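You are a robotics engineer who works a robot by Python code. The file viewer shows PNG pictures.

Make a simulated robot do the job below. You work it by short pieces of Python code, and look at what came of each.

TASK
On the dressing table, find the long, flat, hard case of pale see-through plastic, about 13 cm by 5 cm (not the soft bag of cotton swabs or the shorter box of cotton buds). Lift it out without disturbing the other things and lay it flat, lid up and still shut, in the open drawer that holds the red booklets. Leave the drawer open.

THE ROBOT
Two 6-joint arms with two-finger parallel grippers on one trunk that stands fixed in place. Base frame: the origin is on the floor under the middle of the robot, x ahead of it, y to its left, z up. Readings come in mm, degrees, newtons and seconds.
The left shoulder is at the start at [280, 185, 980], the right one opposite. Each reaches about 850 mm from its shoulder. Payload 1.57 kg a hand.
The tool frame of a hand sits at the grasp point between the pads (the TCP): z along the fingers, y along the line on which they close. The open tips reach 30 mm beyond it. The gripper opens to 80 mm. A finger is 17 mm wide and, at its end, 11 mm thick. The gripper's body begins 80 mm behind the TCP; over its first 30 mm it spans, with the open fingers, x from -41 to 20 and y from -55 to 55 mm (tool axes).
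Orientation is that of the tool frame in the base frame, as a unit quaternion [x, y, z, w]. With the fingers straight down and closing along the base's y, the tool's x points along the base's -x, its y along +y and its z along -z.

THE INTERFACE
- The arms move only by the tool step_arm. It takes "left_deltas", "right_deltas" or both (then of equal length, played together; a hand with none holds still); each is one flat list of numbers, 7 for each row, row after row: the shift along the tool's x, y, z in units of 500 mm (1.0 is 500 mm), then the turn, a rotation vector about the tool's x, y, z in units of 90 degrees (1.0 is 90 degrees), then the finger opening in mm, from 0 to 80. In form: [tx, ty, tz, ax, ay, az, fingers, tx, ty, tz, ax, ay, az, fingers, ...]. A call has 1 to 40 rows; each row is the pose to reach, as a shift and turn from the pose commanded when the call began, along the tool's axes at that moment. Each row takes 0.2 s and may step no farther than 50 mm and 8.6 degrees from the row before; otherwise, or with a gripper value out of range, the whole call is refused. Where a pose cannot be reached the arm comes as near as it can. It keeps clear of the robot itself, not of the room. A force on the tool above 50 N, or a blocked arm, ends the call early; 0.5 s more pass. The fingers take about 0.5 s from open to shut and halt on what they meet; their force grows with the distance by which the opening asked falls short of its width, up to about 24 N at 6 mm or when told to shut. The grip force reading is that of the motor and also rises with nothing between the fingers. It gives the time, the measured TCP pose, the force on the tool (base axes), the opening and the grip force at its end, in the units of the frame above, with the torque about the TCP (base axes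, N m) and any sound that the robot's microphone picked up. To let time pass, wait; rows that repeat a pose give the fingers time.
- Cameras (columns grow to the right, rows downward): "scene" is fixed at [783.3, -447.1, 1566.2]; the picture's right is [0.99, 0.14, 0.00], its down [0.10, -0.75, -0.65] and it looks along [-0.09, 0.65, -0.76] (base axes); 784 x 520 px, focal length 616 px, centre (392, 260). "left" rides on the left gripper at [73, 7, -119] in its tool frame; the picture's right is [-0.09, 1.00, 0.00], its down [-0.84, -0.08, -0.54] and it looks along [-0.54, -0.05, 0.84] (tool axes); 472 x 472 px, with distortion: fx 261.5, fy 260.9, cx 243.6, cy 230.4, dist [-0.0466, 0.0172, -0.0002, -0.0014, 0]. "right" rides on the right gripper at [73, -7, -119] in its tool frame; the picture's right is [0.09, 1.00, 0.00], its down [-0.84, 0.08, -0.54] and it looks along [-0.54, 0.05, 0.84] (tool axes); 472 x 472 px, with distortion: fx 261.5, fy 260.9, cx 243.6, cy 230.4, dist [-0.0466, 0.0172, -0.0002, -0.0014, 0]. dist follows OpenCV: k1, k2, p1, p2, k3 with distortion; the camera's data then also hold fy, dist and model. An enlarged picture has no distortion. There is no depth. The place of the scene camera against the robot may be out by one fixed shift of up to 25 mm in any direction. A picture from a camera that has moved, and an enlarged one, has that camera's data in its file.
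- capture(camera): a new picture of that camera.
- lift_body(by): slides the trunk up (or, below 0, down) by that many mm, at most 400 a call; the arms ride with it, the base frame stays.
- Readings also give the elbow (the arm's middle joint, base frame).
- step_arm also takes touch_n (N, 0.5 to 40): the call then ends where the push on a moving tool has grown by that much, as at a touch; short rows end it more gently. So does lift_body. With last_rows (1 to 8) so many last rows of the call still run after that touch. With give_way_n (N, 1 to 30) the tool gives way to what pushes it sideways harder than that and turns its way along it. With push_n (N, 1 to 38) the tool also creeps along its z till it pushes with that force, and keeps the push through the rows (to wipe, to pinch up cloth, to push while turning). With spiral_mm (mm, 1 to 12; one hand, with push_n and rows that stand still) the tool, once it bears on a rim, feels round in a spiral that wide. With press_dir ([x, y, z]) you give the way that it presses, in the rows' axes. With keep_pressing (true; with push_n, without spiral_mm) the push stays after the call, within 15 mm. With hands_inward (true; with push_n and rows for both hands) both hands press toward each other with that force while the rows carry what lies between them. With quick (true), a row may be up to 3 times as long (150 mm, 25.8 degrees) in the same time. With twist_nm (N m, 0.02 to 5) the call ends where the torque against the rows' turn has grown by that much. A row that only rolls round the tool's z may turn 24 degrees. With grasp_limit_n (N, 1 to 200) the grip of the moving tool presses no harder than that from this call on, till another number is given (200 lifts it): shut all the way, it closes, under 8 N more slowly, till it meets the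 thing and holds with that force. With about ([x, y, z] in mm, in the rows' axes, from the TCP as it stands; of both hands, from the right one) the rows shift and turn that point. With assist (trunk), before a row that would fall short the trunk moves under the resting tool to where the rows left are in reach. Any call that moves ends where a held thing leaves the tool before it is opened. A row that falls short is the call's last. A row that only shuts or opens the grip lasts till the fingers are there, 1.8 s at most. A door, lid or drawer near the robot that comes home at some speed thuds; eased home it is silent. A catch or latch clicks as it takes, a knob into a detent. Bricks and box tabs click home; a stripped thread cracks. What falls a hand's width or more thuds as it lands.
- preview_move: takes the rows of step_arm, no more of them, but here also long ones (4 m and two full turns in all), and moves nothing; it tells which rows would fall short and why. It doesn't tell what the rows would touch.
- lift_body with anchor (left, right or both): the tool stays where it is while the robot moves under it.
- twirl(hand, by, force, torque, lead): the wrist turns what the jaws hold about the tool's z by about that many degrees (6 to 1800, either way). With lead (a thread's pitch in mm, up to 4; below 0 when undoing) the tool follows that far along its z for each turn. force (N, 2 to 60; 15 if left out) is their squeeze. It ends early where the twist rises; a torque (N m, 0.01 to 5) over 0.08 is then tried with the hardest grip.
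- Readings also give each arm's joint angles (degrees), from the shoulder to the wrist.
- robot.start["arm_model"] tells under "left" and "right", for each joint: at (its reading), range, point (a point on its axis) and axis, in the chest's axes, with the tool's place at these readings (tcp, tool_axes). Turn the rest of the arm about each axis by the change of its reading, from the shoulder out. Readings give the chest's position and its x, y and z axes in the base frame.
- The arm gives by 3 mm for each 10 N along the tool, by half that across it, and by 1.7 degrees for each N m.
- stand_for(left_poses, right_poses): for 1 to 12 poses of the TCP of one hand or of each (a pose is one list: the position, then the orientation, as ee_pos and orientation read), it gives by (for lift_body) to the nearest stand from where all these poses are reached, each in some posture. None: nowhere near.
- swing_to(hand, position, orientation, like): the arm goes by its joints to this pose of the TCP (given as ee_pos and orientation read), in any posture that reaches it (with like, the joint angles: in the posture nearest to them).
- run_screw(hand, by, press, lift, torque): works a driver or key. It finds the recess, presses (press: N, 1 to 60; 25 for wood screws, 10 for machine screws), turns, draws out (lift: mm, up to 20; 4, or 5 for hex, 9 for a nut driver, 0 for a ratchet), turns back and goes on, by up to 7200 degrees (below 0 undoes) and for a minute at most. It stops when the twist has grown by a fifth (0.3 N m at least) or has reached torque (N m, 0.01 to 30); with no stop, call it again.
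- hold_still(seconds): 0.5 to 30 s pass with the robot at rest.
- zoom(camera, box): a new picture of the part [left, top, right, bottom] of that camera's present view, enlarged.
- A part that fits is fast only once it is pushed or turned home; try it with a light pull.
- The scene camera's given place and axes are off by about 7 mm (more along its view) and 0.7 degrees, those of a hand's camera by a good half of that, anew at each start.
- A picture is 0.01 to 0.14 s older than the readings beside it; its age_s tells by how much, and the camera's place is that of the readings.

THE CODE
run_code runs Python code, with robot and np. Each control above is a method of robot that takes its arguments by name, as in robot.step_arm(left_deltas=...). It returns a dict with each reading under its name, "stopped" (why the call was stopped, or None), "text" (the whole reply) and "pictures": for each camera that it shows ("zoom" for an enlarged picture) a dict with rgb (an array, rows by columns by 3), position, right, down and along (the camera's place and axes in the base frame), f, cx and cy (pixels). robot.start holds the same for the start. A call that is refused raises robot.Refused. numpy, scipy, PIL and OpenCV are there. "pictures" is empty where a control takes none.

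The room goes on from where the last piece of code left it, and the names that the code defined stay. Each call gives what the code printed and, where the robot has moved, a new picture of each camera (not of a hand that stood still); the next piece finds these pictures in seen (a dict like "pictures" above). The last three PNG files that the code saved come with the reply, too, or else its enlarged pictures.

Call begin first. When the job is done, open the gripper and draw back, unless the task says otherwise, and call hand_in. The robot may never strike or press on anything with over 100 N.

Request:
begin()

```text
The code runs in /workdir/runs/start0.
t: 0.0
left_ee_pos: [571.9, 274.8, 1140.0]
left_orientation: [0.0, 1.0, 0.0, 0.0]
left_force: [0.0, -0.6, -0.6]
left_moment: [0.01, 0.0, -0.01]
left_gripper_width: 79.9
left_grip_force: 0.1
left_joint angles: [17.0, -3.2, 0.0, 89.4, 0.0, 93.8, -17.0]
left_elbow: [295.4, 184.2, 1309.6]
right_ee_pos: [562.6, -249.6, 1060.6]
right_orientation: [0.0, 1.0, -0.001, 0.0]
right_force: [-0.1, 0.8, 0.3]
right_moment: [-0.01, 0.04, -0.03]
right_gripper_width: 80.0
right_grip_force: 0.1
right_joint angles: [12.7, -6.6, 0.0, 108.5, 0.0, 78.1, -12.7]
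right_elbow: [278.6, -184.5, 1311.4]
trunk travel left (down, up): [-575.0, 415.0]
chest position: [280.4, 0.9, 979.9]
chest axes: [[1.0, -0.0002, -0.0001], [0.0002, 1.0, 0.0], [0.0001, 0.0, 1.0]]
at 0 s; pictures: scene, right, left
```

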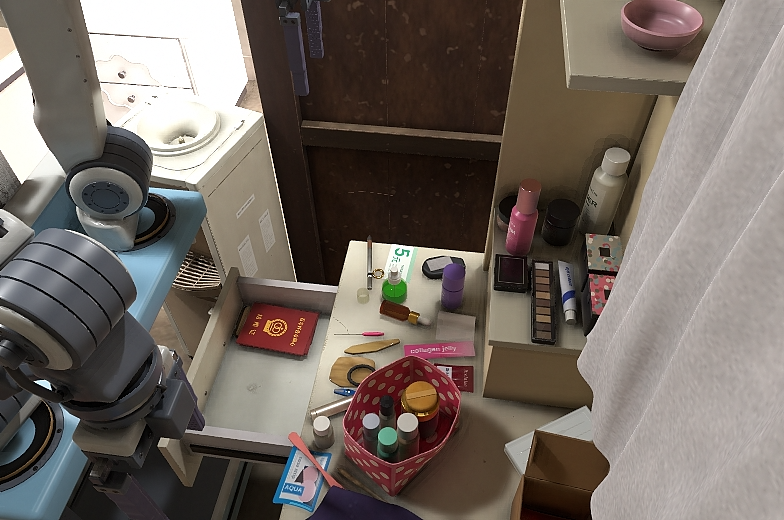

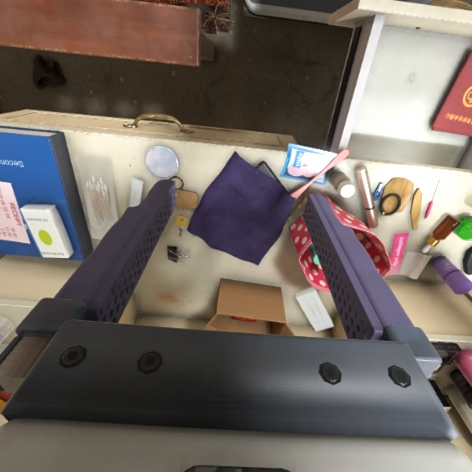

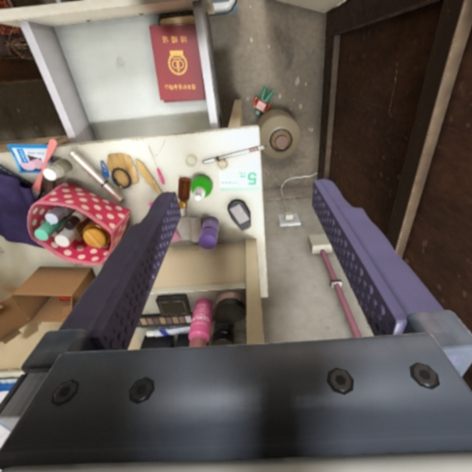

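```python
import numpy as np
from PIL import Image
print(robot.start.keys())
print(robot.start['arm_model'])
for k,v in robot.start['pictures'].items():
    print(k,{a:b for a,b in v.items() if a!='rgb'})
r=robot.zoom(camera='scene',box=[440,360,680,520])
r=robot.zoom(camera='right',box=[230,230,390,390])
r=robot.zoom(camera='right',box=[20,120,220,300])
```

```text
dict_keys(['stopped', 'text', 't', 'left_ee_pos', 'left_orientation', 'left_force', 'left_moment', 'left_gripper_width', 'left_grip_force', 'left_joint angles', 'left_elbow', 'right_ee_pos', 'right_orientation', 'right_force', 'right_moment', 'right_gripper_width', 'right_grip_force', 'right_joint angles', 'right_elbow', 'trunk travel left (down, up)', 'chest position', 'chest axes', 'pictures', 'arm_model'])
{'left': {'at': [17.01, -3.21, 0.0, 89.37, -0.01, 93.84, -17.02], 'range': [[-112.0, 112.0], [-18.0, 155.0], [0.0, 0.0], [2.0, 147.0], [-164.0, 164.0], [-115.0, 115.0], [-172.0, 172.0]], 'point': [[-0.1, 185.0, -99.9], [-0.1, 185.0, 0.1], [-5.3, 183.4, 98.5], [16.2, 190.0, 330.2], [102.9, 216.5, 371.8], [292.0, 274.4, 385.1], [292.0, 274.4, 315.1]], 'axis': [[-0.0001, 0.0, 1.0], [-0.2926, 0.9562, 0.0], [0.0, 0.0, 0.0], [-0.2926, 0.9562, 0.0], [-0.9541, -0.2919, -0.0669], [-0.2926, 0.9562, 0.0001], [0.0001, -0.0001, 1.0]], 'slides': [False, False, False, False, False, False, False], 'tcp': [292.0, 274.4, 160.1], 'tool_axes': [[-1.0, 0.0002, 0.0001], [0.0002, 1.0, 0.0001], [-0.0001, 0.0001, -1.0]]}, 'right': {'at': [12.69, -6.62, 0.0, 108.52, 0.0, 78.1, -12.67], 'range': [[-112.0, 112.0], [-18.0, 155.0], [0.0, 0.0], [2.0, 147.0], [-164.0, 164.0], [-115.0, 115.0], [-172.0, 172.0]], 'point': [[-0.1, -185.0, -99.9], [-0.1, -185.0, 0.1], [-11.2, -182.5, 98.0], [-2.6, -184.4, 330.6], [93.5, -206.1, 346.1], [282.7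, -248.7, 305.3], [282.7, -248.7, 235.3]], 'axis': [[0.0001, 0.0, -1.0], [0.2197, 0.9756, 0.0], [0.0, 0.0, 0.0], [0.2197, 0.9756, 0.0], [0.9546, -0.2149, -0.2062], [0.2197, 0.9756, 0.0], [0.0001, -0.0001, -1.0]], 'slides': [False, False, False, False, False, False, False], 'tcp': [282.7, -248.7, 80.3], 'tool_axes': [[-1.0, 0.0003, -0.0001], [0.0003, 1.0, -0.0001], [0.0001, -0.0001, -1.0]]}}
scene {'position': array([ 783.3, -447.1, 1566.2]), 'right': array([0.9905, 0.1374, 0.    ]), 'down': array([ 0.104 , -0.7498, -0.6534]), 'along': array([-0.0898,  0.6472, -0.757 ]), 'f': 615.7, 'cx': 392.0, 'cy': 260.0, 'age_s': 0.094}
right {'position': array([ 489.9, -254.8, 1179.2]), 'right': array([-9.220e-02,  9.957e-01, -4.000e-04]), 'down': array([0.8377, 0.0778, 0.5405]), 'along': array([ 0.5383,  0.0494, -0.8413]), 'f': 261.5, 'cx': 243.6, 'cy': 230.4, 'fy': 260.9, 'dist': array([-0.0466,  0.0172, -0.0002, -0.0014,  0.    ]), 'model': 'radial', 'age_s': 0.035}
left {'position': array([ 498.9,  279.8, 1257.5]), 'right': array([ 0.0914,  0.9958, -0.0014]), 'down': array([ 0.8365, -0.076 ,  0.5426]), 'along': array([ 0.5403, -0.0507, -0.84  ]), 'f': 261.5, 'cx': 243.6, 'cy': 230.4, 'fy': 260.9, 'dist': array([-0.0466,  0.0172, -0.0002, -0.0014,  0.    ]), 'model': 'radial', 'age_s': 0.033}
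at 0 s; pictures: 002_zoom.png, 003_zoom.png, 004_zoom.png
```

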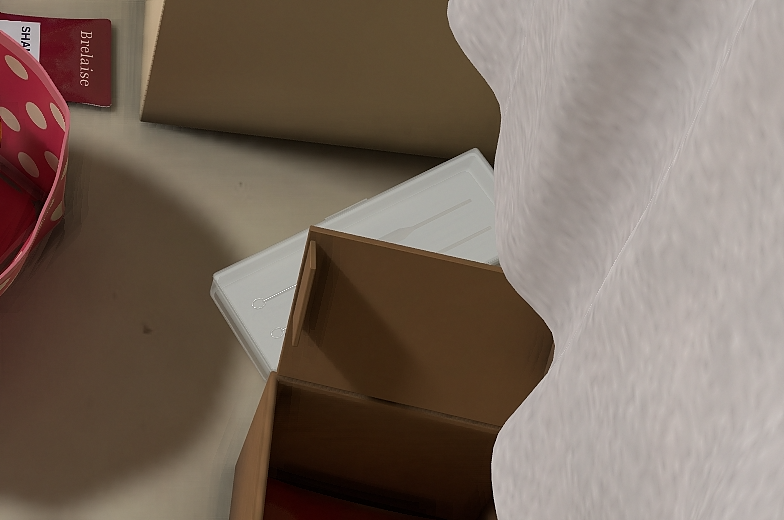

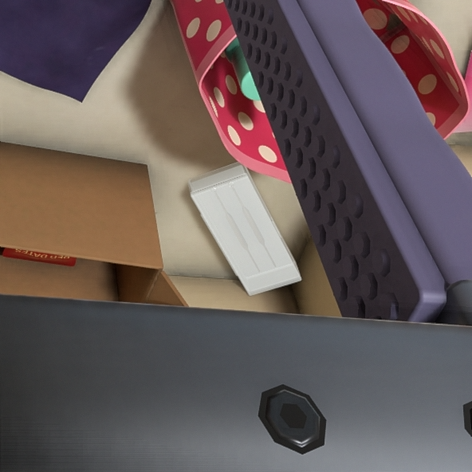

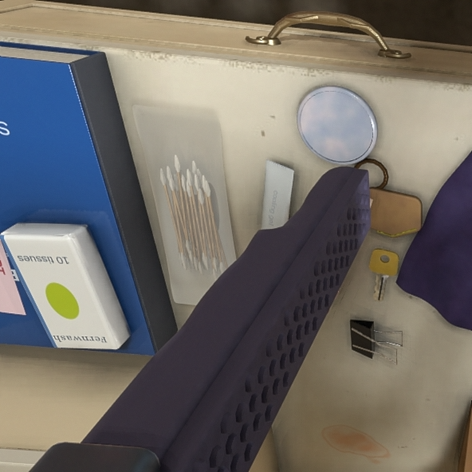

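```python
import cv2
from scipy.spatial.transform import Rotation as Rot
def ray(p,u,v):
    f=p['f']; fy=p.get('fy',f)
    if 'dist' in p and p['dist'] is not None:
        K=np.array([[f,0,p['cx']],[0,fy,p['cy']],[0,0,1]])
        x,y=cv2.undistortPoints(np.array([[[u,v]]],float),K,np.array(p['dist'],float))[0,0]
    else:
        x=(u-p['cx'])/f; y=(v-p['cy'])/fy
    d=np.array(p['along'])+x*np.array(p['right'])+y*np.array(p['down'])
    return np.array(p['position'],float), d/np.linalg.norm(d)
def onz(p,u,v,z):
    o,d=ray(p,u,v); return o+d*(z-o[2])/d[2]
def tri(*obs):
    A=np.zeros((3,3));b=np.zeros(3);R=[]
    for p,u,v in obs:
        o,d=ray(p,u,v);M=np.eye(3)-np.outer(d,d);A+=M;b+=M@o;R.append((o,M))
    X=np.linalg.solve(A,b)
    return X,[round(float(np.linalg.norm(M@(X-o))),1) for o,M in R]
def proj(p,X):
    X=np.array(X,float)-p['position']
    x=X@p['right']/(X@p['along']); y=X@p['down']/(X@p['along'])
    if 'dist' in p and p['dist'] is not None:
        k1,k2,p1,p2,k3=p['dist']; r2=x*x+y*y; s=1+k1*r2+k2*r2*r2+k3*r2**3
        x,y=x*s+2*p1*x*y+p2*(r2+2*x*x), y*s+p1*(r2+2*y*y)+2*p2*x*y
    return np.array([p['cx']+p['f']*x,p['cy']+p.get('fy',p['f'])*y])
np.set_printoptions(precision=1,suppress=True,linewidth=160)
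S0=robot.start['pictures']
zs=robot.zoom(camera='scene',box=[440,360,680,520])['pictures']['zoom']
zr=robot.zoom(camera='right',box=[230,230,390,390])['pictures']['zoom']
print({a:b for a,b in zs.items() if a!='rgb'})
print({a:b for a,b in zr.items() if a!='rgb'})
print('case corner near-left',tri((zs,213,274),(zr,246,171)))
print('case corner far-left',tri((zs,477,149),(zr,301,279)))
print('booklet',tri((S0['scene'],277,327),(S0['left'],177,63)))
print('table corner',tri((S0['scene'],350,241),(S0['left'],259,126)))
print('green cap',tri((S0['scene'],388,436),(S0['left'],41,234)))
print('gold lid',tri((S0['scene'],420,395),(S0['left'],93,237)))
print('pink tip',tri((S0['scene'],292,435),(S0['left'],52,141),(S0['right'],347,152)))
```

```text
{'position': array([ 783.3, -447.1, 1566.2]), 'right': array([1. , 0.1, 0. ]), 'down': array([ 0.1, -0.7, -0.7]), 'along': array([-0.1,  0.6, -0.8]), 'f': 2001.2, 'cx': -154.0, 'cy': -325.0, 'age_s': 0.094}
{'position': array([ 489.9, -254.8, 1179.2]), 'right': array([-0.1,  1. , -0. ]), 'down': array([0.8, 0.1, 0.5]), 'along': array([ 0.5,  0. , -0.8]), 'f': 749.0, 'cx': 39.8, 'cy': 1.1, 'age_s': 0.035}
case corner near-left (array([886.1, -67.4, 771.7]), [5.5, 5.5])
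case corner far-left (array([997. ,   3.3, 778.8]), [6.5, 6.5])
booklet (array([487.6, 149.5, 649.5]), [4.1, 4.1])
table corner (array([602. , 299.2, 734.2]), [0.0, 0.0])
green cap (array([ 731.8, -123.4,  857.2]), [1.8, 1.8])
gold lid (array([764. , -47.8, 829.7]), [1.5, 1.5])
pink tip (array([590.1, -88.3, 762.9]), [8.3, 5.3, 8.5])
at 0 s; pictures: 005_zoom.png, 006_zoom.png
```

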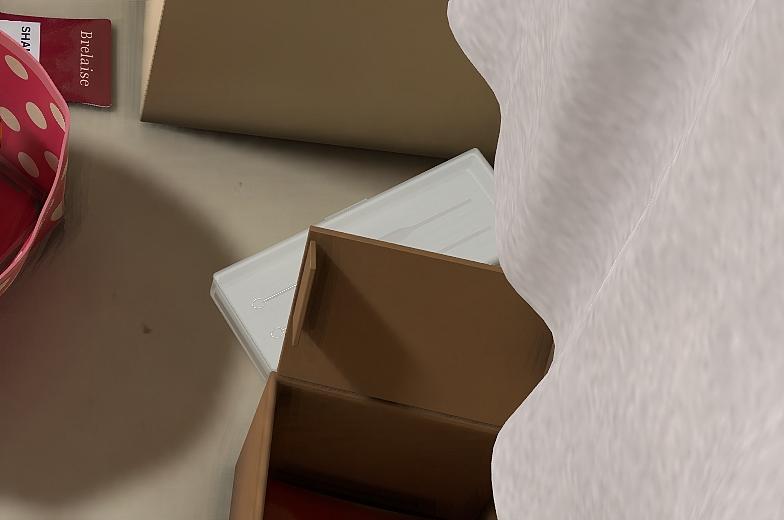

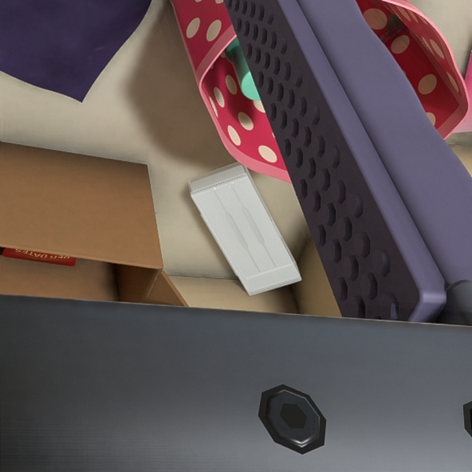

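```python
state=dict(robot.start)
def upd(r):
    for k,v in r.items():
        if k not in('pictures',): state[k]=v
    return r
def pose(h):
    return np.array(state[h+'_ee_pos'],float), Rot.from_quat(state[h+'_orientation'])
GR={'left':80,'right':80}
def rows_to(h,P,R,g=None,step=30,astep=6,hold=0,n=None):
    p0,R0=pose(h)
    P=np.array(P,float)
    dt=R0.inv().apply(P-p0); rv=(R0.inv()*R).as_rotvec(degrees=True)
    if n is None: n=int(max(1,np.ceil(np.linalg.norm(dt)/step),np.ceil(np.linalg.norm(rv)/astep)))
    if g is None: g=GR[h]
    rows=[]
    for i in list(range(1,n+1))+[n]*hold:
        s=i/n
        rows+= list(dt*s/500)+list(rv*s/90)+[g]
    return [float(x) for x in rows]
def brief(r,h):
    print('t',r.get('t'),'stopped',r.get('stopped'),'pos',r[h+'_ee_pos'],'q',r[h+'_orientation'],'F',r[h+'_force'],'M',r[h+'_moment'],'w',r[h+'_gripper_width'],'gf',r[h+'_grip_force'],'J',r[h+'_joint angles'],'elbow',r[h+'_elbow'],'chest',r['chest position'])
    for l in r['text'].split('\n'):
        if 'sound' in l.lower() or 'short' in l.lower() or 'heard' in l.lower(): print('   !!',l)
def move(h,P,R=None,g=None,step=30,astep=6,hold=0,n=None,**kw):
    if R is None: R=pose(h)[1]
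    rows=rows_to(h,P,R,g,step,astep,hold,n)
    if g is not None: GR[h]=g
    r=upd(robot.step_arm(**{h+'_deltas':rows},**kw)); brief(r,h); return r
def prev(h,P,R,**kw):
    r=robot.preview_move(**{h+'_deltas':rows_to(h,P,R,**kw)}); print(r['text']); return r
Rdown=Rot.from_quat([0,1,0,0])
def ori(yaw=0,tilt=0,roll=0):
    # fingers down, then leaned so that they point forward (along heading yaw) by tilt; roll about tool z
    return Rot.from_euler('z',yaw,degrees=True)*Rot.from_euler('y',-tilt,degrees=True)*Rdown*Rot.from_euler('z',roll,degrees=True)
print(ori(0,30).as_matrix())
prev('right',[620,-200,1100],ori(10,40))
```

```text
[[-0.9  0.   0.5]
 [ 0.   1.   0. ]
 [-0.5  0.  -0.9]]
right hand would fall short: row 6, 7 (row 6: joint 2 at its end (1 is at the shoulder); short by 12.0 mm and 7.0 degrees; the last pose is in reach with the trunk moved by 100.0 mm; with assist the robot looks for a place from which the rows are in reach)
at 0 s; pictures: scene
```

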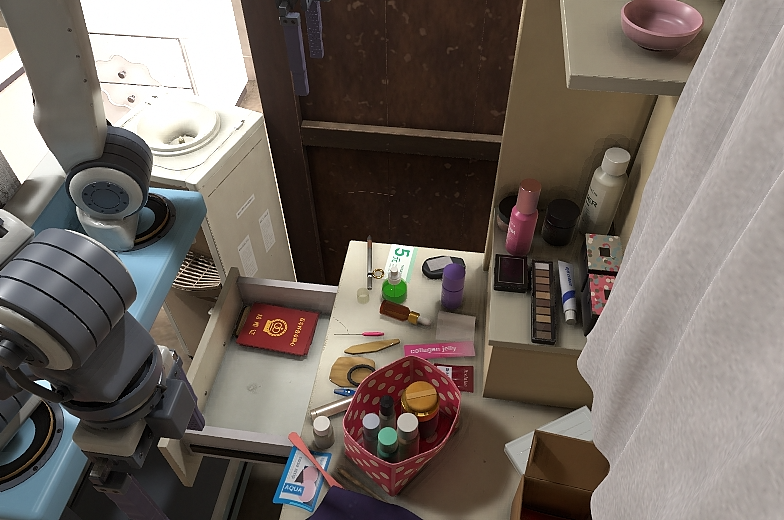

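```python
r=robot.preview_move(right_deltas=rows_to('right',[660,-200,1070],ori(8,30)));print(r['text'])
if 'fall short' not in r['text']:
    move('right',[660,-200,1070],ori(8,30))
```

```text
every row is in reach
t 1.8 stopped None pos [658.7, -199.3, 1070.9] q [-0.067, 0.964, 0.016, 0.258] F [0.2, 0.3, 0.5] M [0.02, 0.0, 0.0] w 80.0 gf 0.0 J [6.1, -9.8, 0.0, 115.3, 9.6, 45.5, -19.1] elbow [257.4, -182.9, 1312.5] chest [280.4, 1.0, 979.9]
at 2 s; pictures: scene, right
```

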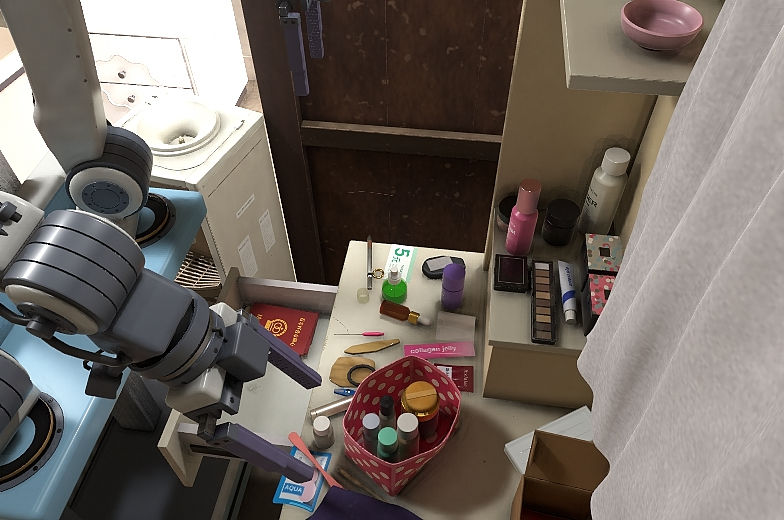

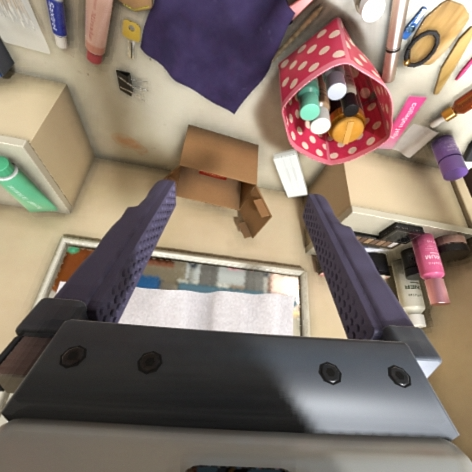

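```python
P1=dict(seen)
z1=robot.zoom(camera='right',box=[220,110,360,250])['pictures']['zoom']
z1b=robot.zoom(camera='right',box=[150,110,290,250])['pictures']['zoom']
z1c=robot.zoom(camera='right',box=[30,170,430,470])['pictures']['zoom']
```

```text
at 2 s; pictures: 012_zoom.png, 013_zoom.png, 014_zoom.png
```

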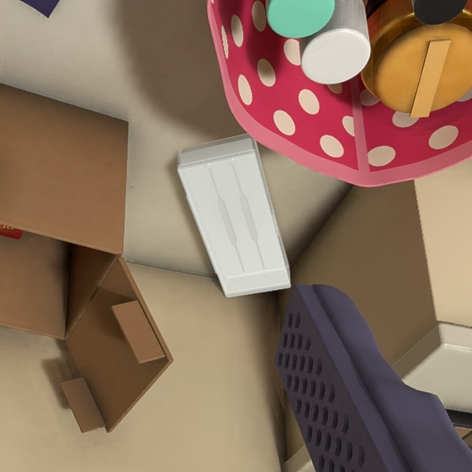

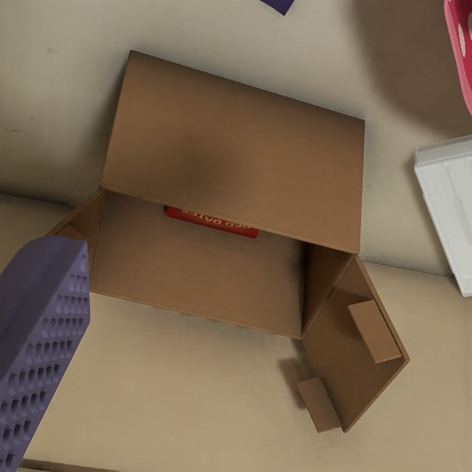

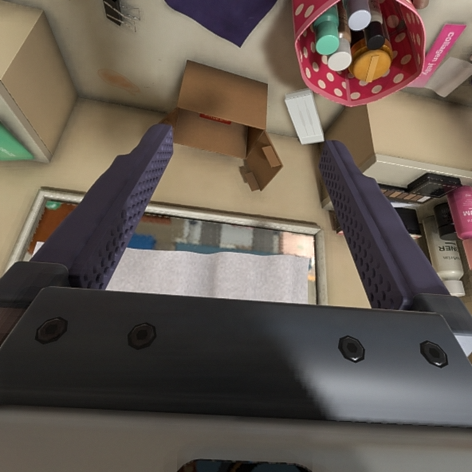

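```python
print('case near-left',tri((zs,213,274),(zr,246,171),(z1,255,147)))
print('case far-left',tri((zs,477,149),(zr,301,279),(z1,291,285)))
print('case near-right',tri((zr,190,192),(z1,178,167)))
print('box top near-left',tri((zs,274,374),(zr,162,267),(z1,123,254)))
print('flap top near',tri((zs,311,227),(z1,173,360)))
print('shelf block foot',tri((zs,141,121),(S0['scene'],483,397)) if False else onz(zs,141,121,750), onz(zs,141,121,740))
r=robot.preview_move(right_deltas=rows_to('right',[760,-40,1030],ori(15,20)));print(r['text'])
if 'fall short' not in r['text']:
    move('right',[760,-40,1030],ori(15,20))
```

```text
case near-left (array([886.4, -65. , 771.6]), [7.6, 3.4, 4.3])
case far-left (array([997.3,   6.5, 778.4]), [9.1, 4.1, 5.2])
case near-right (array([945.8, -87.5, 741.6]), [0.1, 0.1])
box top near-left (array([ 898.9, -138.3,  853.5]), [8.1, 3.4, 4.7])
flap top near (array([ 901.8, -110.5,  911.1]), [5.8, 5.8])
shelf block foot [855.1   5.3 750. ] [856.   10.9 740. ]
every row is in reach
t 3.7 stopped None pos [760.8, -38.9, 1030.0] q [-0.13, 0.976, 0.025, 0.173] F [-0.7, -0.2, 0.3] M [0.0, -0.04, -0.02] w 80.0 gf 0.1 J [-17.1, 18.0, 0.0, 86.9, -0.7, 55.0, 2.3] elbow [409.9, -146.3, 1282.0] chest [280.4, 1.0, 979.9]
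at 4 s; pictures: scene, right
```

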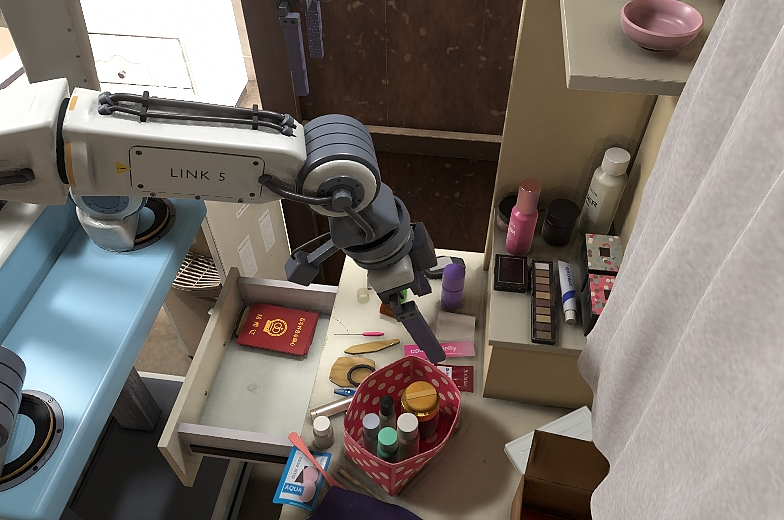

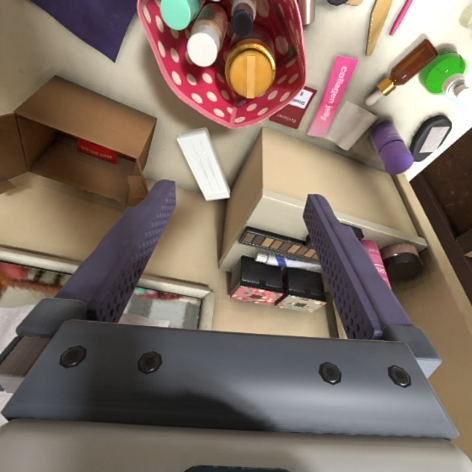

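```python
P2=dict(seen)
z2=robot.zoom(camera='right',box=[150,110,260,220])['pictures']['zoom']
z2b=robot.zoom(camera='right',box=[0,60,200,260])['pictures']['zoom']
z2c=robot.zoom(camera='right',box=[160,90,380,310])['pictures']['zoom']
```

```text
at 4 s; pictures: 018_zoom.png, 019_zoom.png, 020_zoom.png
```

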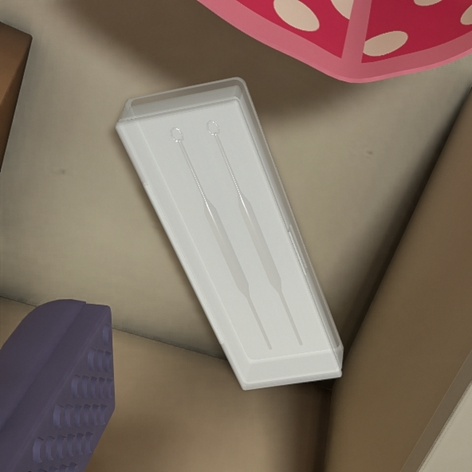

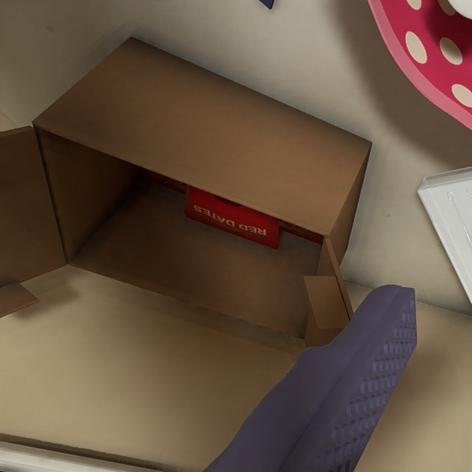

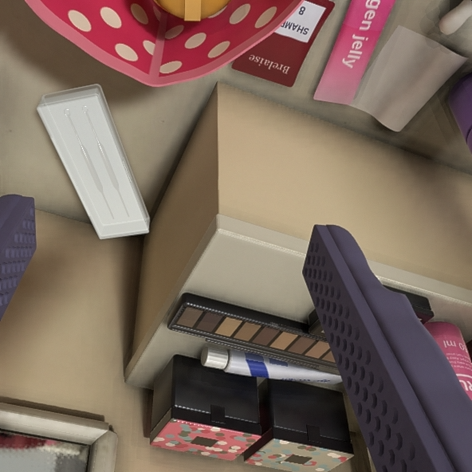

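```python
pts={
'case top near-right':[(z1,178,167),(z2,116,125),(zr,190,192)],
'case top near-left':[(z1,255,147),(z2,240,96),(zr,246,171)],
'case top far-right':[(z1,226,297),(z2,244,390),(zr,250,295)],
'case top far-left':[(z1,291,286),(z2,342,376),(zr,301,279)],
'case bot near-right':[(z1,180,151),(z2,126,99)],
'case bot near-left':[(z1,250,134),(z2,243,77)],
'box top near-left':[(z1b,359,254),(z2b,328,236),(zr,162,267)],
'box top near-right':[(z1b,103,188),(z2b,33,123)],
'box bot near-left':[(z1b,365,120),(z2b,372,143),(zr,148,165)],
'box bot near-right':[(z1b,131,50),(z2b,133,37)],
'box top far-left':[(z1b,302,338),(z2b,306,343)],
'flap top near':[(z1b,409,360),(z2b,352,312)],
'block foot':[(z1,372,178),(z2c,218,82)],
'block top':[(z1,437,322),(z2c,219,217)],
'pouch far tip':[(z1,366,186),(z2,352,82)],
}
X={}
for k,o in pts.items():
    X[k],e=tri(*o);print(k,X[k],e)
a,b,c,d=[X['case top '+k] for k in('near-right','near-left','far-right','far-left')]
print(np.linalg.norm(a-b),np.linalg.norm(c-d),np.linalg.norm(a-c),np.linalg.norm(b-d))
print((a+b+c+d)/4,np.degrees(np.arctan2(*((c+d-a-b)[[1,0]]))))
for z in(740,750):
  print(z,'back edge',onz(z1,125,262,z),onz(z1,215,279,z),onz(z2,120,330,z),onz(z2,220,357,z),'block',onz(z2c,218,82,z),onz(z2c,150,222,z))
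```

```text
case top near-right [909.8 -99.5 775.3] [0.9, 1.8, 1.3]
case top near-left [884.3 -61.6 774. ] [0.6, 2.4, 1.9]
case top far-right [1021.7  -26.2  779.4] [1.0, 2.8, 1.8]
case top far-left [996.8  11.5 779.5] [0.8, 2.7, 2.3]
case bot near-right [904.4 -98.6 766.7] [1.9, 1.9]
case bot near-left [884.6 -62.  762.1] [2.6, 2.6]
box top near-left [ 896.9 -134.7  856. ] [1.1, 2.2, 1.4]
box top near-right [ 880.4 -266.   855.5] [2.0, 2.0]
box bot near-left [ 896.5 -133.1  761.8] [0.6, 2.3, 1.8]
box bot near-right [ 882.6 -266.4  757.9] [2.1, 2.1]
box top far-left [ 993.6 -145.2  852.9] [0.6, 0.6]
flap top near [ 882.3 -109.1  920.9] [4.7, 4.7]
block foot [828.6  -9.5 824.7] [15.2, 15.2]
block top [849.5  12.9 900.2] [1.4, 1.4]
pouch far tip [815.6 -38.1 855.6] [1.6, 1.6]
45.75894192265921 45.17646250519691 133.8517068495477 134.25346362764864
[953.1 -44.  777.1] 33.10112093231198
740 back edge [1054.8  -93.5  740. ] [1056.3  -21.2  740. ] [1042.4  -83.3  740. ] [1042.3  -35.8  740. ] block [863.   21.9 740. ] [1019.3   19.   740. ]
750 back edge [1041.8  -96.8  750. ] [1043.3  -26.3  750. ] [1032.1  -83.1  750. ] [1032.   -36.8  750. ] block [857.5  19.4 750. ] [1009.6   16.5  750. ]
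at 4 s; pictures: none, as the robot has not moved
```

```python
zg=robot.zoom(camera='scene',box=[230,170,530,370])['pictures']['zoom']
zd=robot.zoom(camera='scene',box=[100,250,430,500])['pictures']['zoom']
zdl=robot.zoom(camera='left',box=[10,0,250,240])['pictures']['zoom']
```

```text
at 4 s; pictures: 021_zoom.png, 022_zoom.png, 023_zoom.png
```

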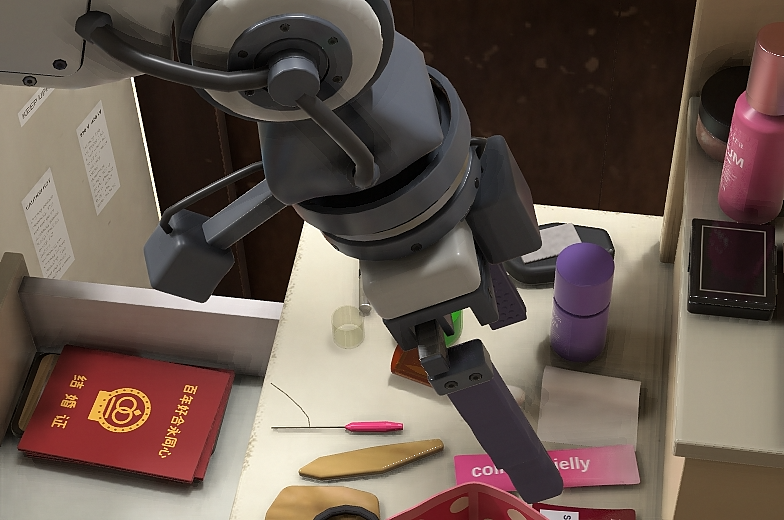

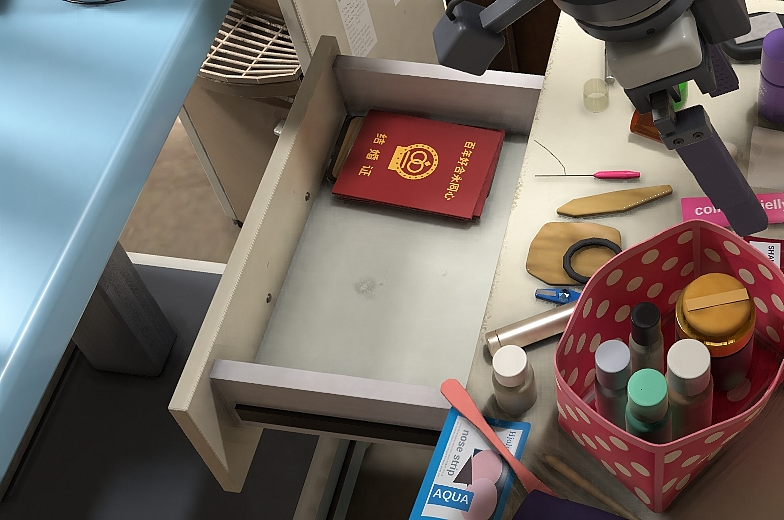

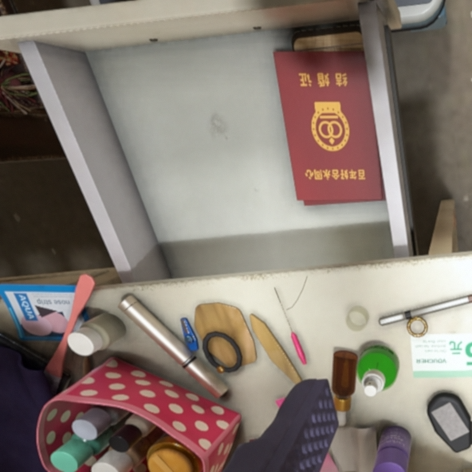

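```python
from scipy.optimize import least_squares
AM=robot.start['arm_model']
def fk(h,q,chest=None,full=False):
    m=AM[h]; 
    if chest is None: chest=np.array(state['chest position'])
    R=np.eye(3);t=np.zeros(3);P=[]
    for i in range(7):
        ax=np.array(m['axis'][i]);p=np.array(m['point'][i])
        P.append(R@p+t+chest)
        if np.linalg.norm(ax)<.5: continue
        Ri=Rot.from_rotvec(ax/np.linalg.norm(ax)*np.radians(q[i]-m['at'][i])).as_matrix()
        t=R@(p-Ri@p)+t; R=R@Ri
    T=R@np.array(m['tcp'])+t+chest; A=R@np.array(m['tool_axes']).T
    return (T,Rot.from_matrix(A),P) if full else (T,Rot.from_matrix(A))
def ik(h,P,R,q0=None,chest=None):
    m=AM[h]; idx=[0,1,3,4,5,6]
    if q0 is None: q0=state[h+'_joint angles']
    lo=np.array([m['range'][i][0] for i in idx]);hi=np.array([m['range'][i][1] for i in idx])
    def full(x):
        q=np.zeros(7);q[idx]=x;return q
    def f(x):
        T,A=fk(h,full(x),chest);return np.r_[T-P,(A.inv()*R).as_rotvec(degrees=True)*4]
    s=least_squares(f,np.clip(np.array(q0)[idx],lo+.1,hi-.1),bounds=(lo,hi))
    return full(s.x),float(np.linalg.norm(s.fun))
T,A=fk('right',state['right_joint angles']);print(T,A.as_quat()*100,state['right_ee_pos'])
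def draw(p,segs,name,scale=1):
    im=np.ascontiguousarray(p['rgb']).copy()
    if scale!=1: im=cv2.resize(im,None,fx=scale,fy=scale,interpolation=cv2.INTER_CUBIC)
    for pts_,col in segs:
        uv=np.array([proj(p,x) for x in pts_])*scale
        cv2.polylines(im,[np.round(uv*16).astype(np.int32)],False,col,1,cv2.LINE_AA,4)
    Image.fromarray(im).save(name)
def boxsegs(x,y,z,f,col):
    out=[]
    for zz in z: out.append(([f([x[0],y[0],zz]),f([x[1],y[0],zz]),f([x[1],y[1],zz]),f([x[0],y[1],zz]),f([x[0],y[0],zz])],col))
    for xx in x:
        for yy in y: out.append(([f([xx,yy,z[0]]),f([xx,yy,z[1]])],col))
    return out
p,R=pose('right');f=lambda v:p+R.apply(v)
segs=boxsegs((-41,20),(-55,55),(-80,-110),f,(0,255,0))+boxsegs((-8.5,8.5),(-51,-40),(30,-50),f,(255,255,0))
for z in(-130,-155): segs.append(([f([40*np.cos(a),40*np.sin(a),z]) for a in np.linspace(0,6.284,40)],(0,255,255)))
segs.append(([f([0,0,30]),f([0,0,-225])],(255,0,0)));segs.append(([f([0,0,-140]),f([73,-7,-119])],(255,0,255)))
draw(zg,segs,'ov.png')
for k,o in {'dr right front top':[(zd,215,361),(zdl,33,41)],'dr floor front right':[(zdl,86,52),(zd,252,368)],'screw1':[(zd,268,298),(zdl,154,41)],'screw2':[(zd,307,197),(zdl,257,28)],'stain':[(zd,366,287),(zdl,218,124)],'book c1':[(zd,332,193),(zdl,274,51)],'book c2':[(zd,472,219),(zdl,297,200)],'dr left front top':[(zd,338,56),(zdl,377,2)]}.items():
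    print(k,*tri(*o))
```

```text
[ 762.1  -38.1 1029.7] [-12.9  97.6   2.4  17.3] [760.8, -38.9, 1030.0]
dr right front top [405.5 -76.9 705.4] [4.4, 4.4]
dr floor front right [412.7 -59.7 660.8] [7.5, 7.5]
screw1 [406.1   2.6 653.9] [3.8, 3.8]
screw2 [405.3 100.6 649.8] [4.0, 4.0]
stain [474.1  32.1 635. ] [4.0, 4.0]
book c1 [422.8 110.2 644.8] [4.3, 4.3]
book c2 [549.2  98.9 648.4] [3.0, 3.0]
dr left front top [404.5 220.1 692.9] [3.4, 3.4]
at 4 s; pictures: ov.png
```

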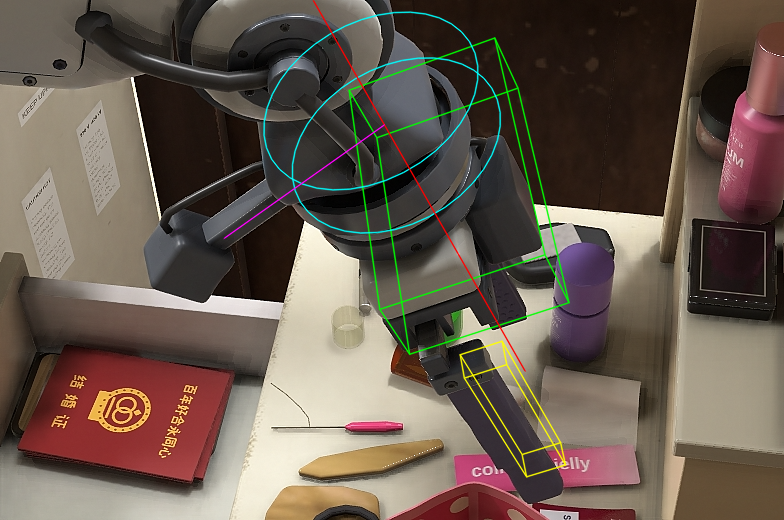

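```python
print('cloth',tri((P1['right'],293,297),(P2['right'],116,318)), tri((P1['right'],293,297),(S0['scene'],578,365)))
print('mirror frame corner',tri((P1['right'],304,268),(P2['right'],213,287)))
print('pink box top corner',tri((P2['right'],231,297),(S0['scene'],590,318)))
r=robot.preview_move(right_deltas=rows_to('right',[830,-110,1010],ori(15,10)));print(r['text'])
if 'fall short' not in r['text']:
    move('right',[830,-110,1010],ori(15,10))
```

```text
cloth (array([ 848.6,  -95.1, 1060.5]), [1.1, 1.1]) (array([ 920.9,  -82. , 1033.4]), [18.1, 18.1])
mirror frame corner (array([1018.8,    3.6,  950.7]), [2.8, 2.8])
pink box top corner (array([955.8,   8.2, 980.7]), [9.0, 9.0])
every row is in reach
t 4.9 stopped None pos [831.5, -112.1, 1009.4] q [-0.13, 0.987, 0.014, 0.088] F [-0.4, 0.1, -0.3] M [0.0, 0.02, 0.03] w 80.0 gf 0.0 J [-6.9, 36.0, 0.0, 59.8, 1.8, 74.1, -8.5] elbow [501.1, -156.2, 1226.1] chest [280.3, 1.0, 979.9]
at 5 s; pictures: scene, right
```

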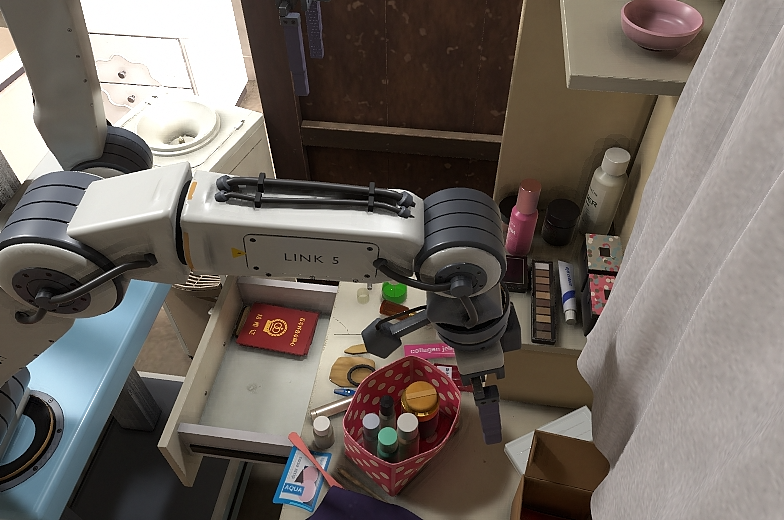

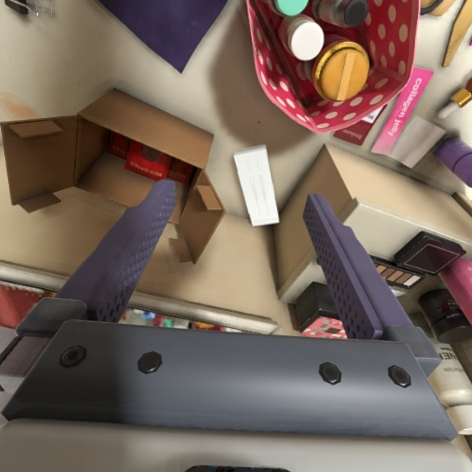

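```python
P3=dict(seen)
z3=robot.zoom(camera='right',box=[160,130,300,270])['pictures']['zoom']
z3b=robot.zoom(camera='right',box=[215,140,305,230])['pictures']['zoom']
z3c=robot.zoom(camera='right',box=[220,0,440,220])['pictures']['zoom']
def onx(p,u,v,x):
    o,d=ray(p,u,v); return o+d*(x-o[0])/d[0]
for x in(950,975,1000): print(x,onx(S0['scene'],578,365,x),onx(S0['scene'],590,500,x),onx(P1['right'],293,297,x),onx(P1['right'],150,290,x),onx(P2['right'],116,318,x))
```

```text
950 [950.  -35.5 928.9] [ 950.  -200.   939.9] [ 950.   -52.9 1033.8] [ 950.  -281.5 1045.6] [ 950.  -106.8 1032.7]
975 [975.   26.2 833.3] [ 975.  -163.   845.9] [ 975.   -42.6 1027.5] [ 975.  -285.1 1040. ] [ 975.  -109.7 1025.5]
1000 [1000.    87.9  737.8] [1000.  -125.9  752. ] [1000.   -32.2 1021.2] [1000.  -288.6 1034.4] [1000.  -112.5 1018.4]
at 5 s; pictures: 027_zoom.png, 028_zoom.png, 029_zoom.png
```

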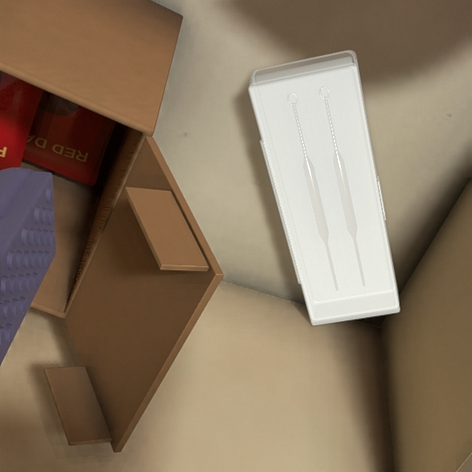

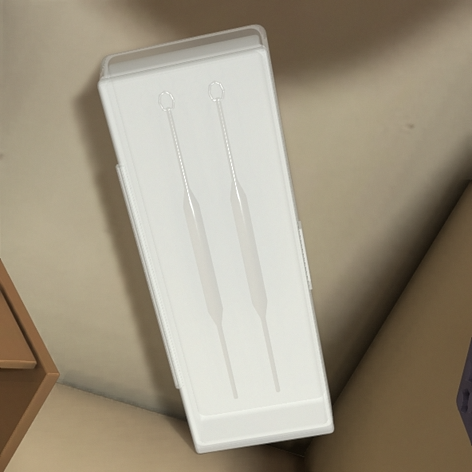

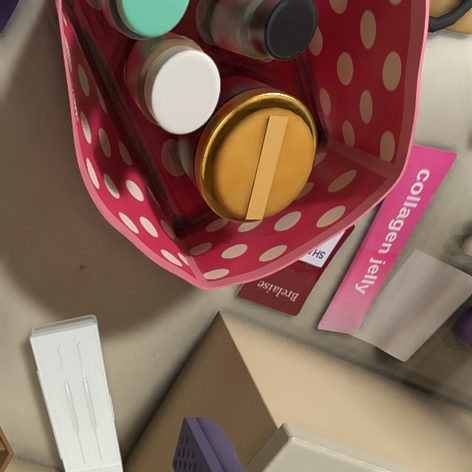

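```python
pts2={
'case top near-right':[(z1,178,167),(z2,116,125),(z3b,98,81)],
'case top near-left':[(z1,255,147),(z2,240,96),(z3b,268,47)],
'case top far-right':[(z1,226,297),(z2,244,390),(z3b,196,453)],
'case top far-left':[(z1,291,286),(z2,342,376),(z3b,335,431)],
'box top near-left':[(z1b,359,254),(z2b,328,236),(z3,152,135)],
'box bot near-left':[(z1b,365,120),(z2b,372,143),(z3,183,16)],
'box top far-left':[(z1b,302,338),(z3,64,316)],
'flap top near':[(z1b,409,360),(z3,223,276),(zs,311,227)],
'flap top near2':[(z1b,409,360),(z3,223,276)],
'flap top far':[(z1b,346,432),(z3,118,452)],
'block foot':[(z2c,218,82),(z3c,219,312)],
'block top':[(z1,437,322),(z2c,219,217),(z3c,285,424)],
'pouch far tip':[(z1,366,186),(z2,352,82),(z3c,205,288)],
}
for k,o in pts2.items():
    X[k],e=tri(*o);print(k,X[k],e)
r=robot.preview_move(left_deltas=rows_to('left',[700,190,1100],ori(-40,42)));print(r['text'])
if 'fall short' not in r['text']:
    move('left',[700,190,1100],ori(-40,42))
```

```text
case top near-right [909.1 -99.4 775.6] [1.1, 1.5, 0.7]
case top near-left [885.3 -60.6 772.2] [1.2, 1.9, 0.7]
case top far-right [1023.1  -25.7  777.5] [1.7, 2.2, 1.0]
case top far-left [997.   12.3 778.6] [1.4, 1.9, 0.6]
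box top near-left [ 897.  -134.3  855.7] [1.2, 1.9, 0.7]
box bot near-left [ 896.8 -133.   760.1] [1.2, 1.6, 0.5]
box top far-left [ 985.7 -146.9  858.5] [0.1, 0.1]
flap top near [ 903.  -108.1  910. ] [4.2, 3.5, 7.4]
flap top near2 [ 900.2 -105.8  914.8] [0.4, 0.4]
flap top far [ 988.1 -116.4  916.4] [0.2, 0.2]
block foot [856.1  19.  753.4] [0.6, 0.6]
block top [846.7  11.4 902.5] [1.8, 1.3, 0.5]
pouch far tip [816.4 -38.1 854.5] [1.5, 1.8, 0.8]
every row is in reach
t 7.4 stopped None pos [699.3, 190.6, 1100.4] q [0.319, 0.877, -0.123, 0.337] F [0.1, 0.2, 0.6] M [0.0, 0.0, 0.04] w 79.9 gf 0.0 J [18.6, -1.0, 0.0, 106.2, 42.6, 57.8, -76.6] elbow [307.8, 194.9, 1308.1] chest [280.4, 1.0, 979.9]
at 7 s; pictures: scene, left
```

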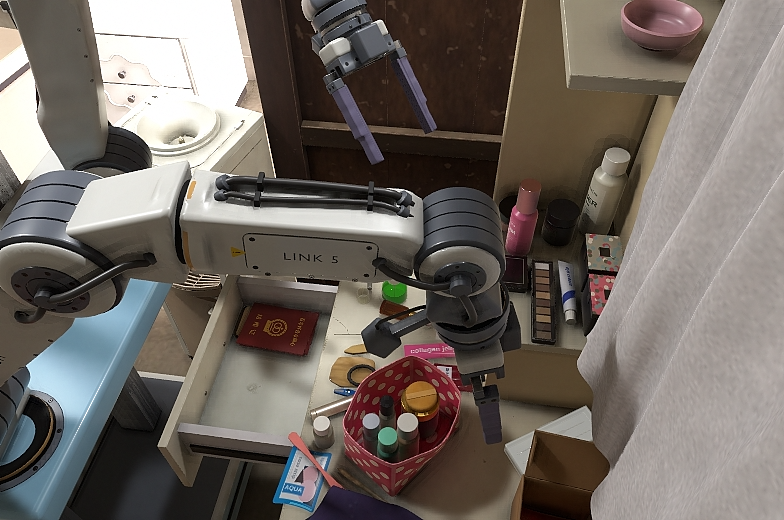

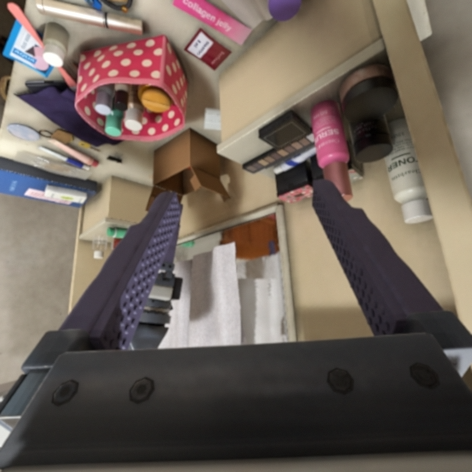

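```python
P4=dict(seen)
z4=robot.zoom(camera='left',box=[130,190,310,370])['pictures']['zoom']
z4s=robot.zoom(camera='scene',box=[500,280,784,520])['pictures']['zoom']
z4g=robot.zoom(camera='scene',box=[270,0,490,170])['pictures']['zoom']
print(tri((P4['left'],235,243),(S0['scene'],578,365)))
print(tri((P4['left'],235,243),(P1['right'],293,297)))
print(tri((P4['left'],271,279),(P1['right'],293,297)))
```

```text
(array([ 940.2,  -78.9, 1017.9]), [16.5, 16.5])
(array([ 938.9,  -57.1, 1033.5]), [3.0, 3.0])
(array([ 993. ,  -33.2, 1062. ]), [38.3, 38.3])
at 7 s; pictures: 033_zoom.png, 034_zoom.png, 035_zoom.png
```

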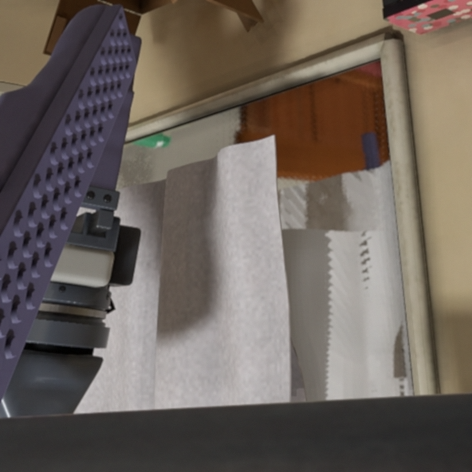

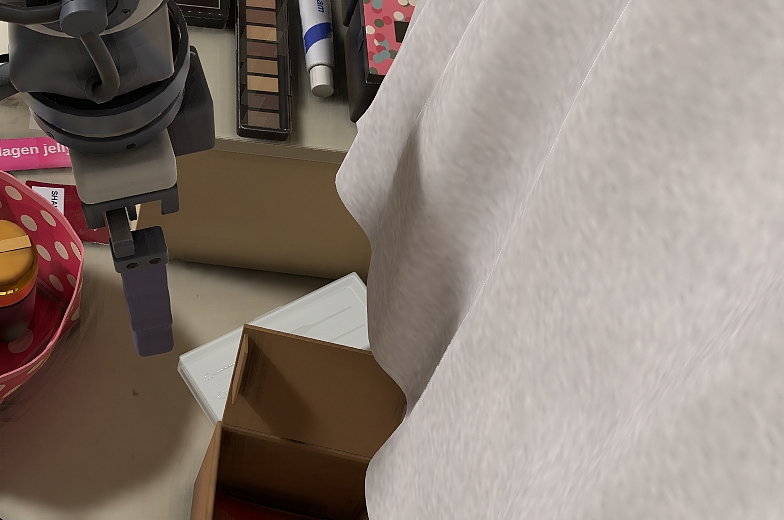

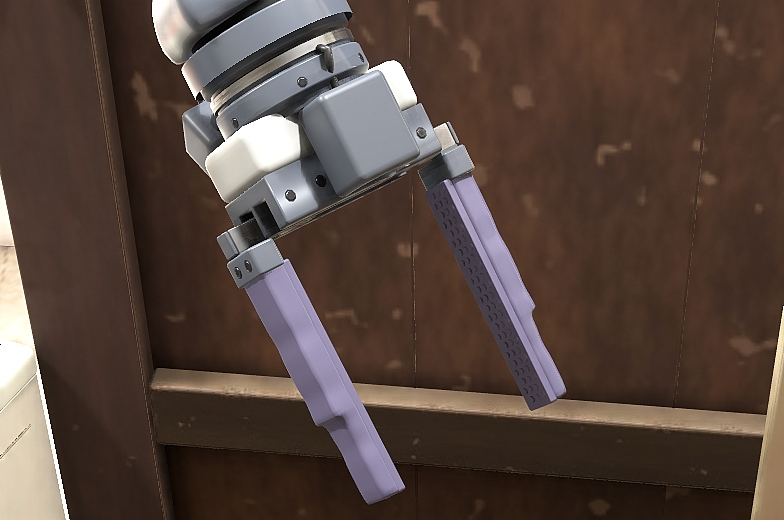

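```python
pl,Rl=pose('left');pr,Rr=pose('right')
cal=[(zs,(213,274),X['case top near-left']),(zs,(477,149),X['case top far-left']),(zs,(274,374),X['box top near-left']),(zs,(311,227),X['flap top near2']),(zs,(141,121),X['block foot']),
 (z4g,(386,497),pl+Rl.apply([0,-45.5,30])),(z4g,(546,403),pl+Rl.apply([0,45.5,30])),
 (z4s,(156,354),pr+Rr.apply([0,-50,30])),(zg,(543,499),np.array([760.8,-38.9,1030.0])+Rot.from_quat([-0.13, 0.976, 0.025, 0.173]).apply([0,-50,30]))]
def corr(p,c):
    q=dict(p);Rc=Rot.from_rotvec(np.radians(c[3:]))
    q['position']=p['position']+c[:3]
    for k in('right','down','along'): q[k]=Rc.apply(p[k])
    return q
def res(c): return np.r_[np.concatenate([(proj(corr(p,c),x)-uv)/p['f']*700 for p,uv,x in cal]),c[:3]/15,c[3:]/0.7]
s=least_squares(res,np.zeros(6));CS=s.x;print(CS,res(CS)[:-6].reshape(-1,2))
def hand_segs(p,R,g):
    f=lambda v:p+R.apply(v)
    segs=boxsegs((-20,20),(-45,45),(-80,-120),f,(0,255,0))+boxsegs((-41,-20),(-20,20),(-80,-120),f,(0,255,0))
    for sg in(-1,1):
        segs+=boxsegs((-8.5,8.5),(sg*g/2,sg*(g/2+11)),(30,0),f,(255,255,0))+boxsegs((-10,10),(sg*g/2,sg*(g/2+16)),(0,-80),f,(255,255,0))
    for z in(-120,-160): segs.append(([f([37*np.cos(a),37*np.sin(a),z]) for a in np.linspace(0,6.284,40)],(0,255,255)))
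    segs+=boxsegs((60,100),(-25,11),(-110,-148),f,(255,0,255))
    segs.append(([f([0,0,30]),f([0,0,-225])],(255,0,0)))
    return segs
draw(corr(z4g,CS),hand_segs(pl,Rl,80),'o1.png')
z5=robot.zoom(camera='scene',box=[290,170,710,450])['pictures']['zoom']
T,A,J=fk('right',state['right_joint angles'],full=True)
ax=Rr.apply([0,1,0]);W=J[5]
e1=np.array([0,0,1.]);ax=np.cross(e1,J[5]-J[3]);ax/=np.linalg.norm(ax);e2=np.cross(ax,e1)
segs=hand_segs(pr,Rr,80)+[([W+ax*o+35*(e1*np.cos(a)+e2*np.sin(a)) for a in np.linspace(0,6.284,40)],(255,128,0)) for o in(-35,35)]
draw(corr(z5,CS),segs,'o2.png')
print('cloth',tri((P4['left'],235,243),(corr(S0['scene'],CS),578,365),(P1['right'],293,297)))
for uv in[(578,365),(590,392),(593,440),(604,465),(589,505)]: print(onz(corr(S0['scene'],CS),*uv,1030))
```

```text
[ 1.9  6.9  5.   0.3  0.2 -0. ] [[-0.2  1.1]
 [-0.5 -1. ]
 [-0.6 -0.3]
 [-1.2  0.5]
 [ 1.5  0.2]
 [-0.2 -0.2]
 [ 0.2 -0. ]
 [ 1.3  0. ]
 [-0.2 -0.3]]
cloth (array([ 934.3,  -66.3, 1028.7]), [9.3, 17.7, 11.4])
[ 925.1  -86.8 1030. ]
[ 934.9 -116.4 1030. ]
[ 934.  -166.8 1030. ]
[ 942.1 -189.9 1030. ]
[ 926.1 -228.  1030. ]
at 7 s; pictures: o1.png, o2.png
```

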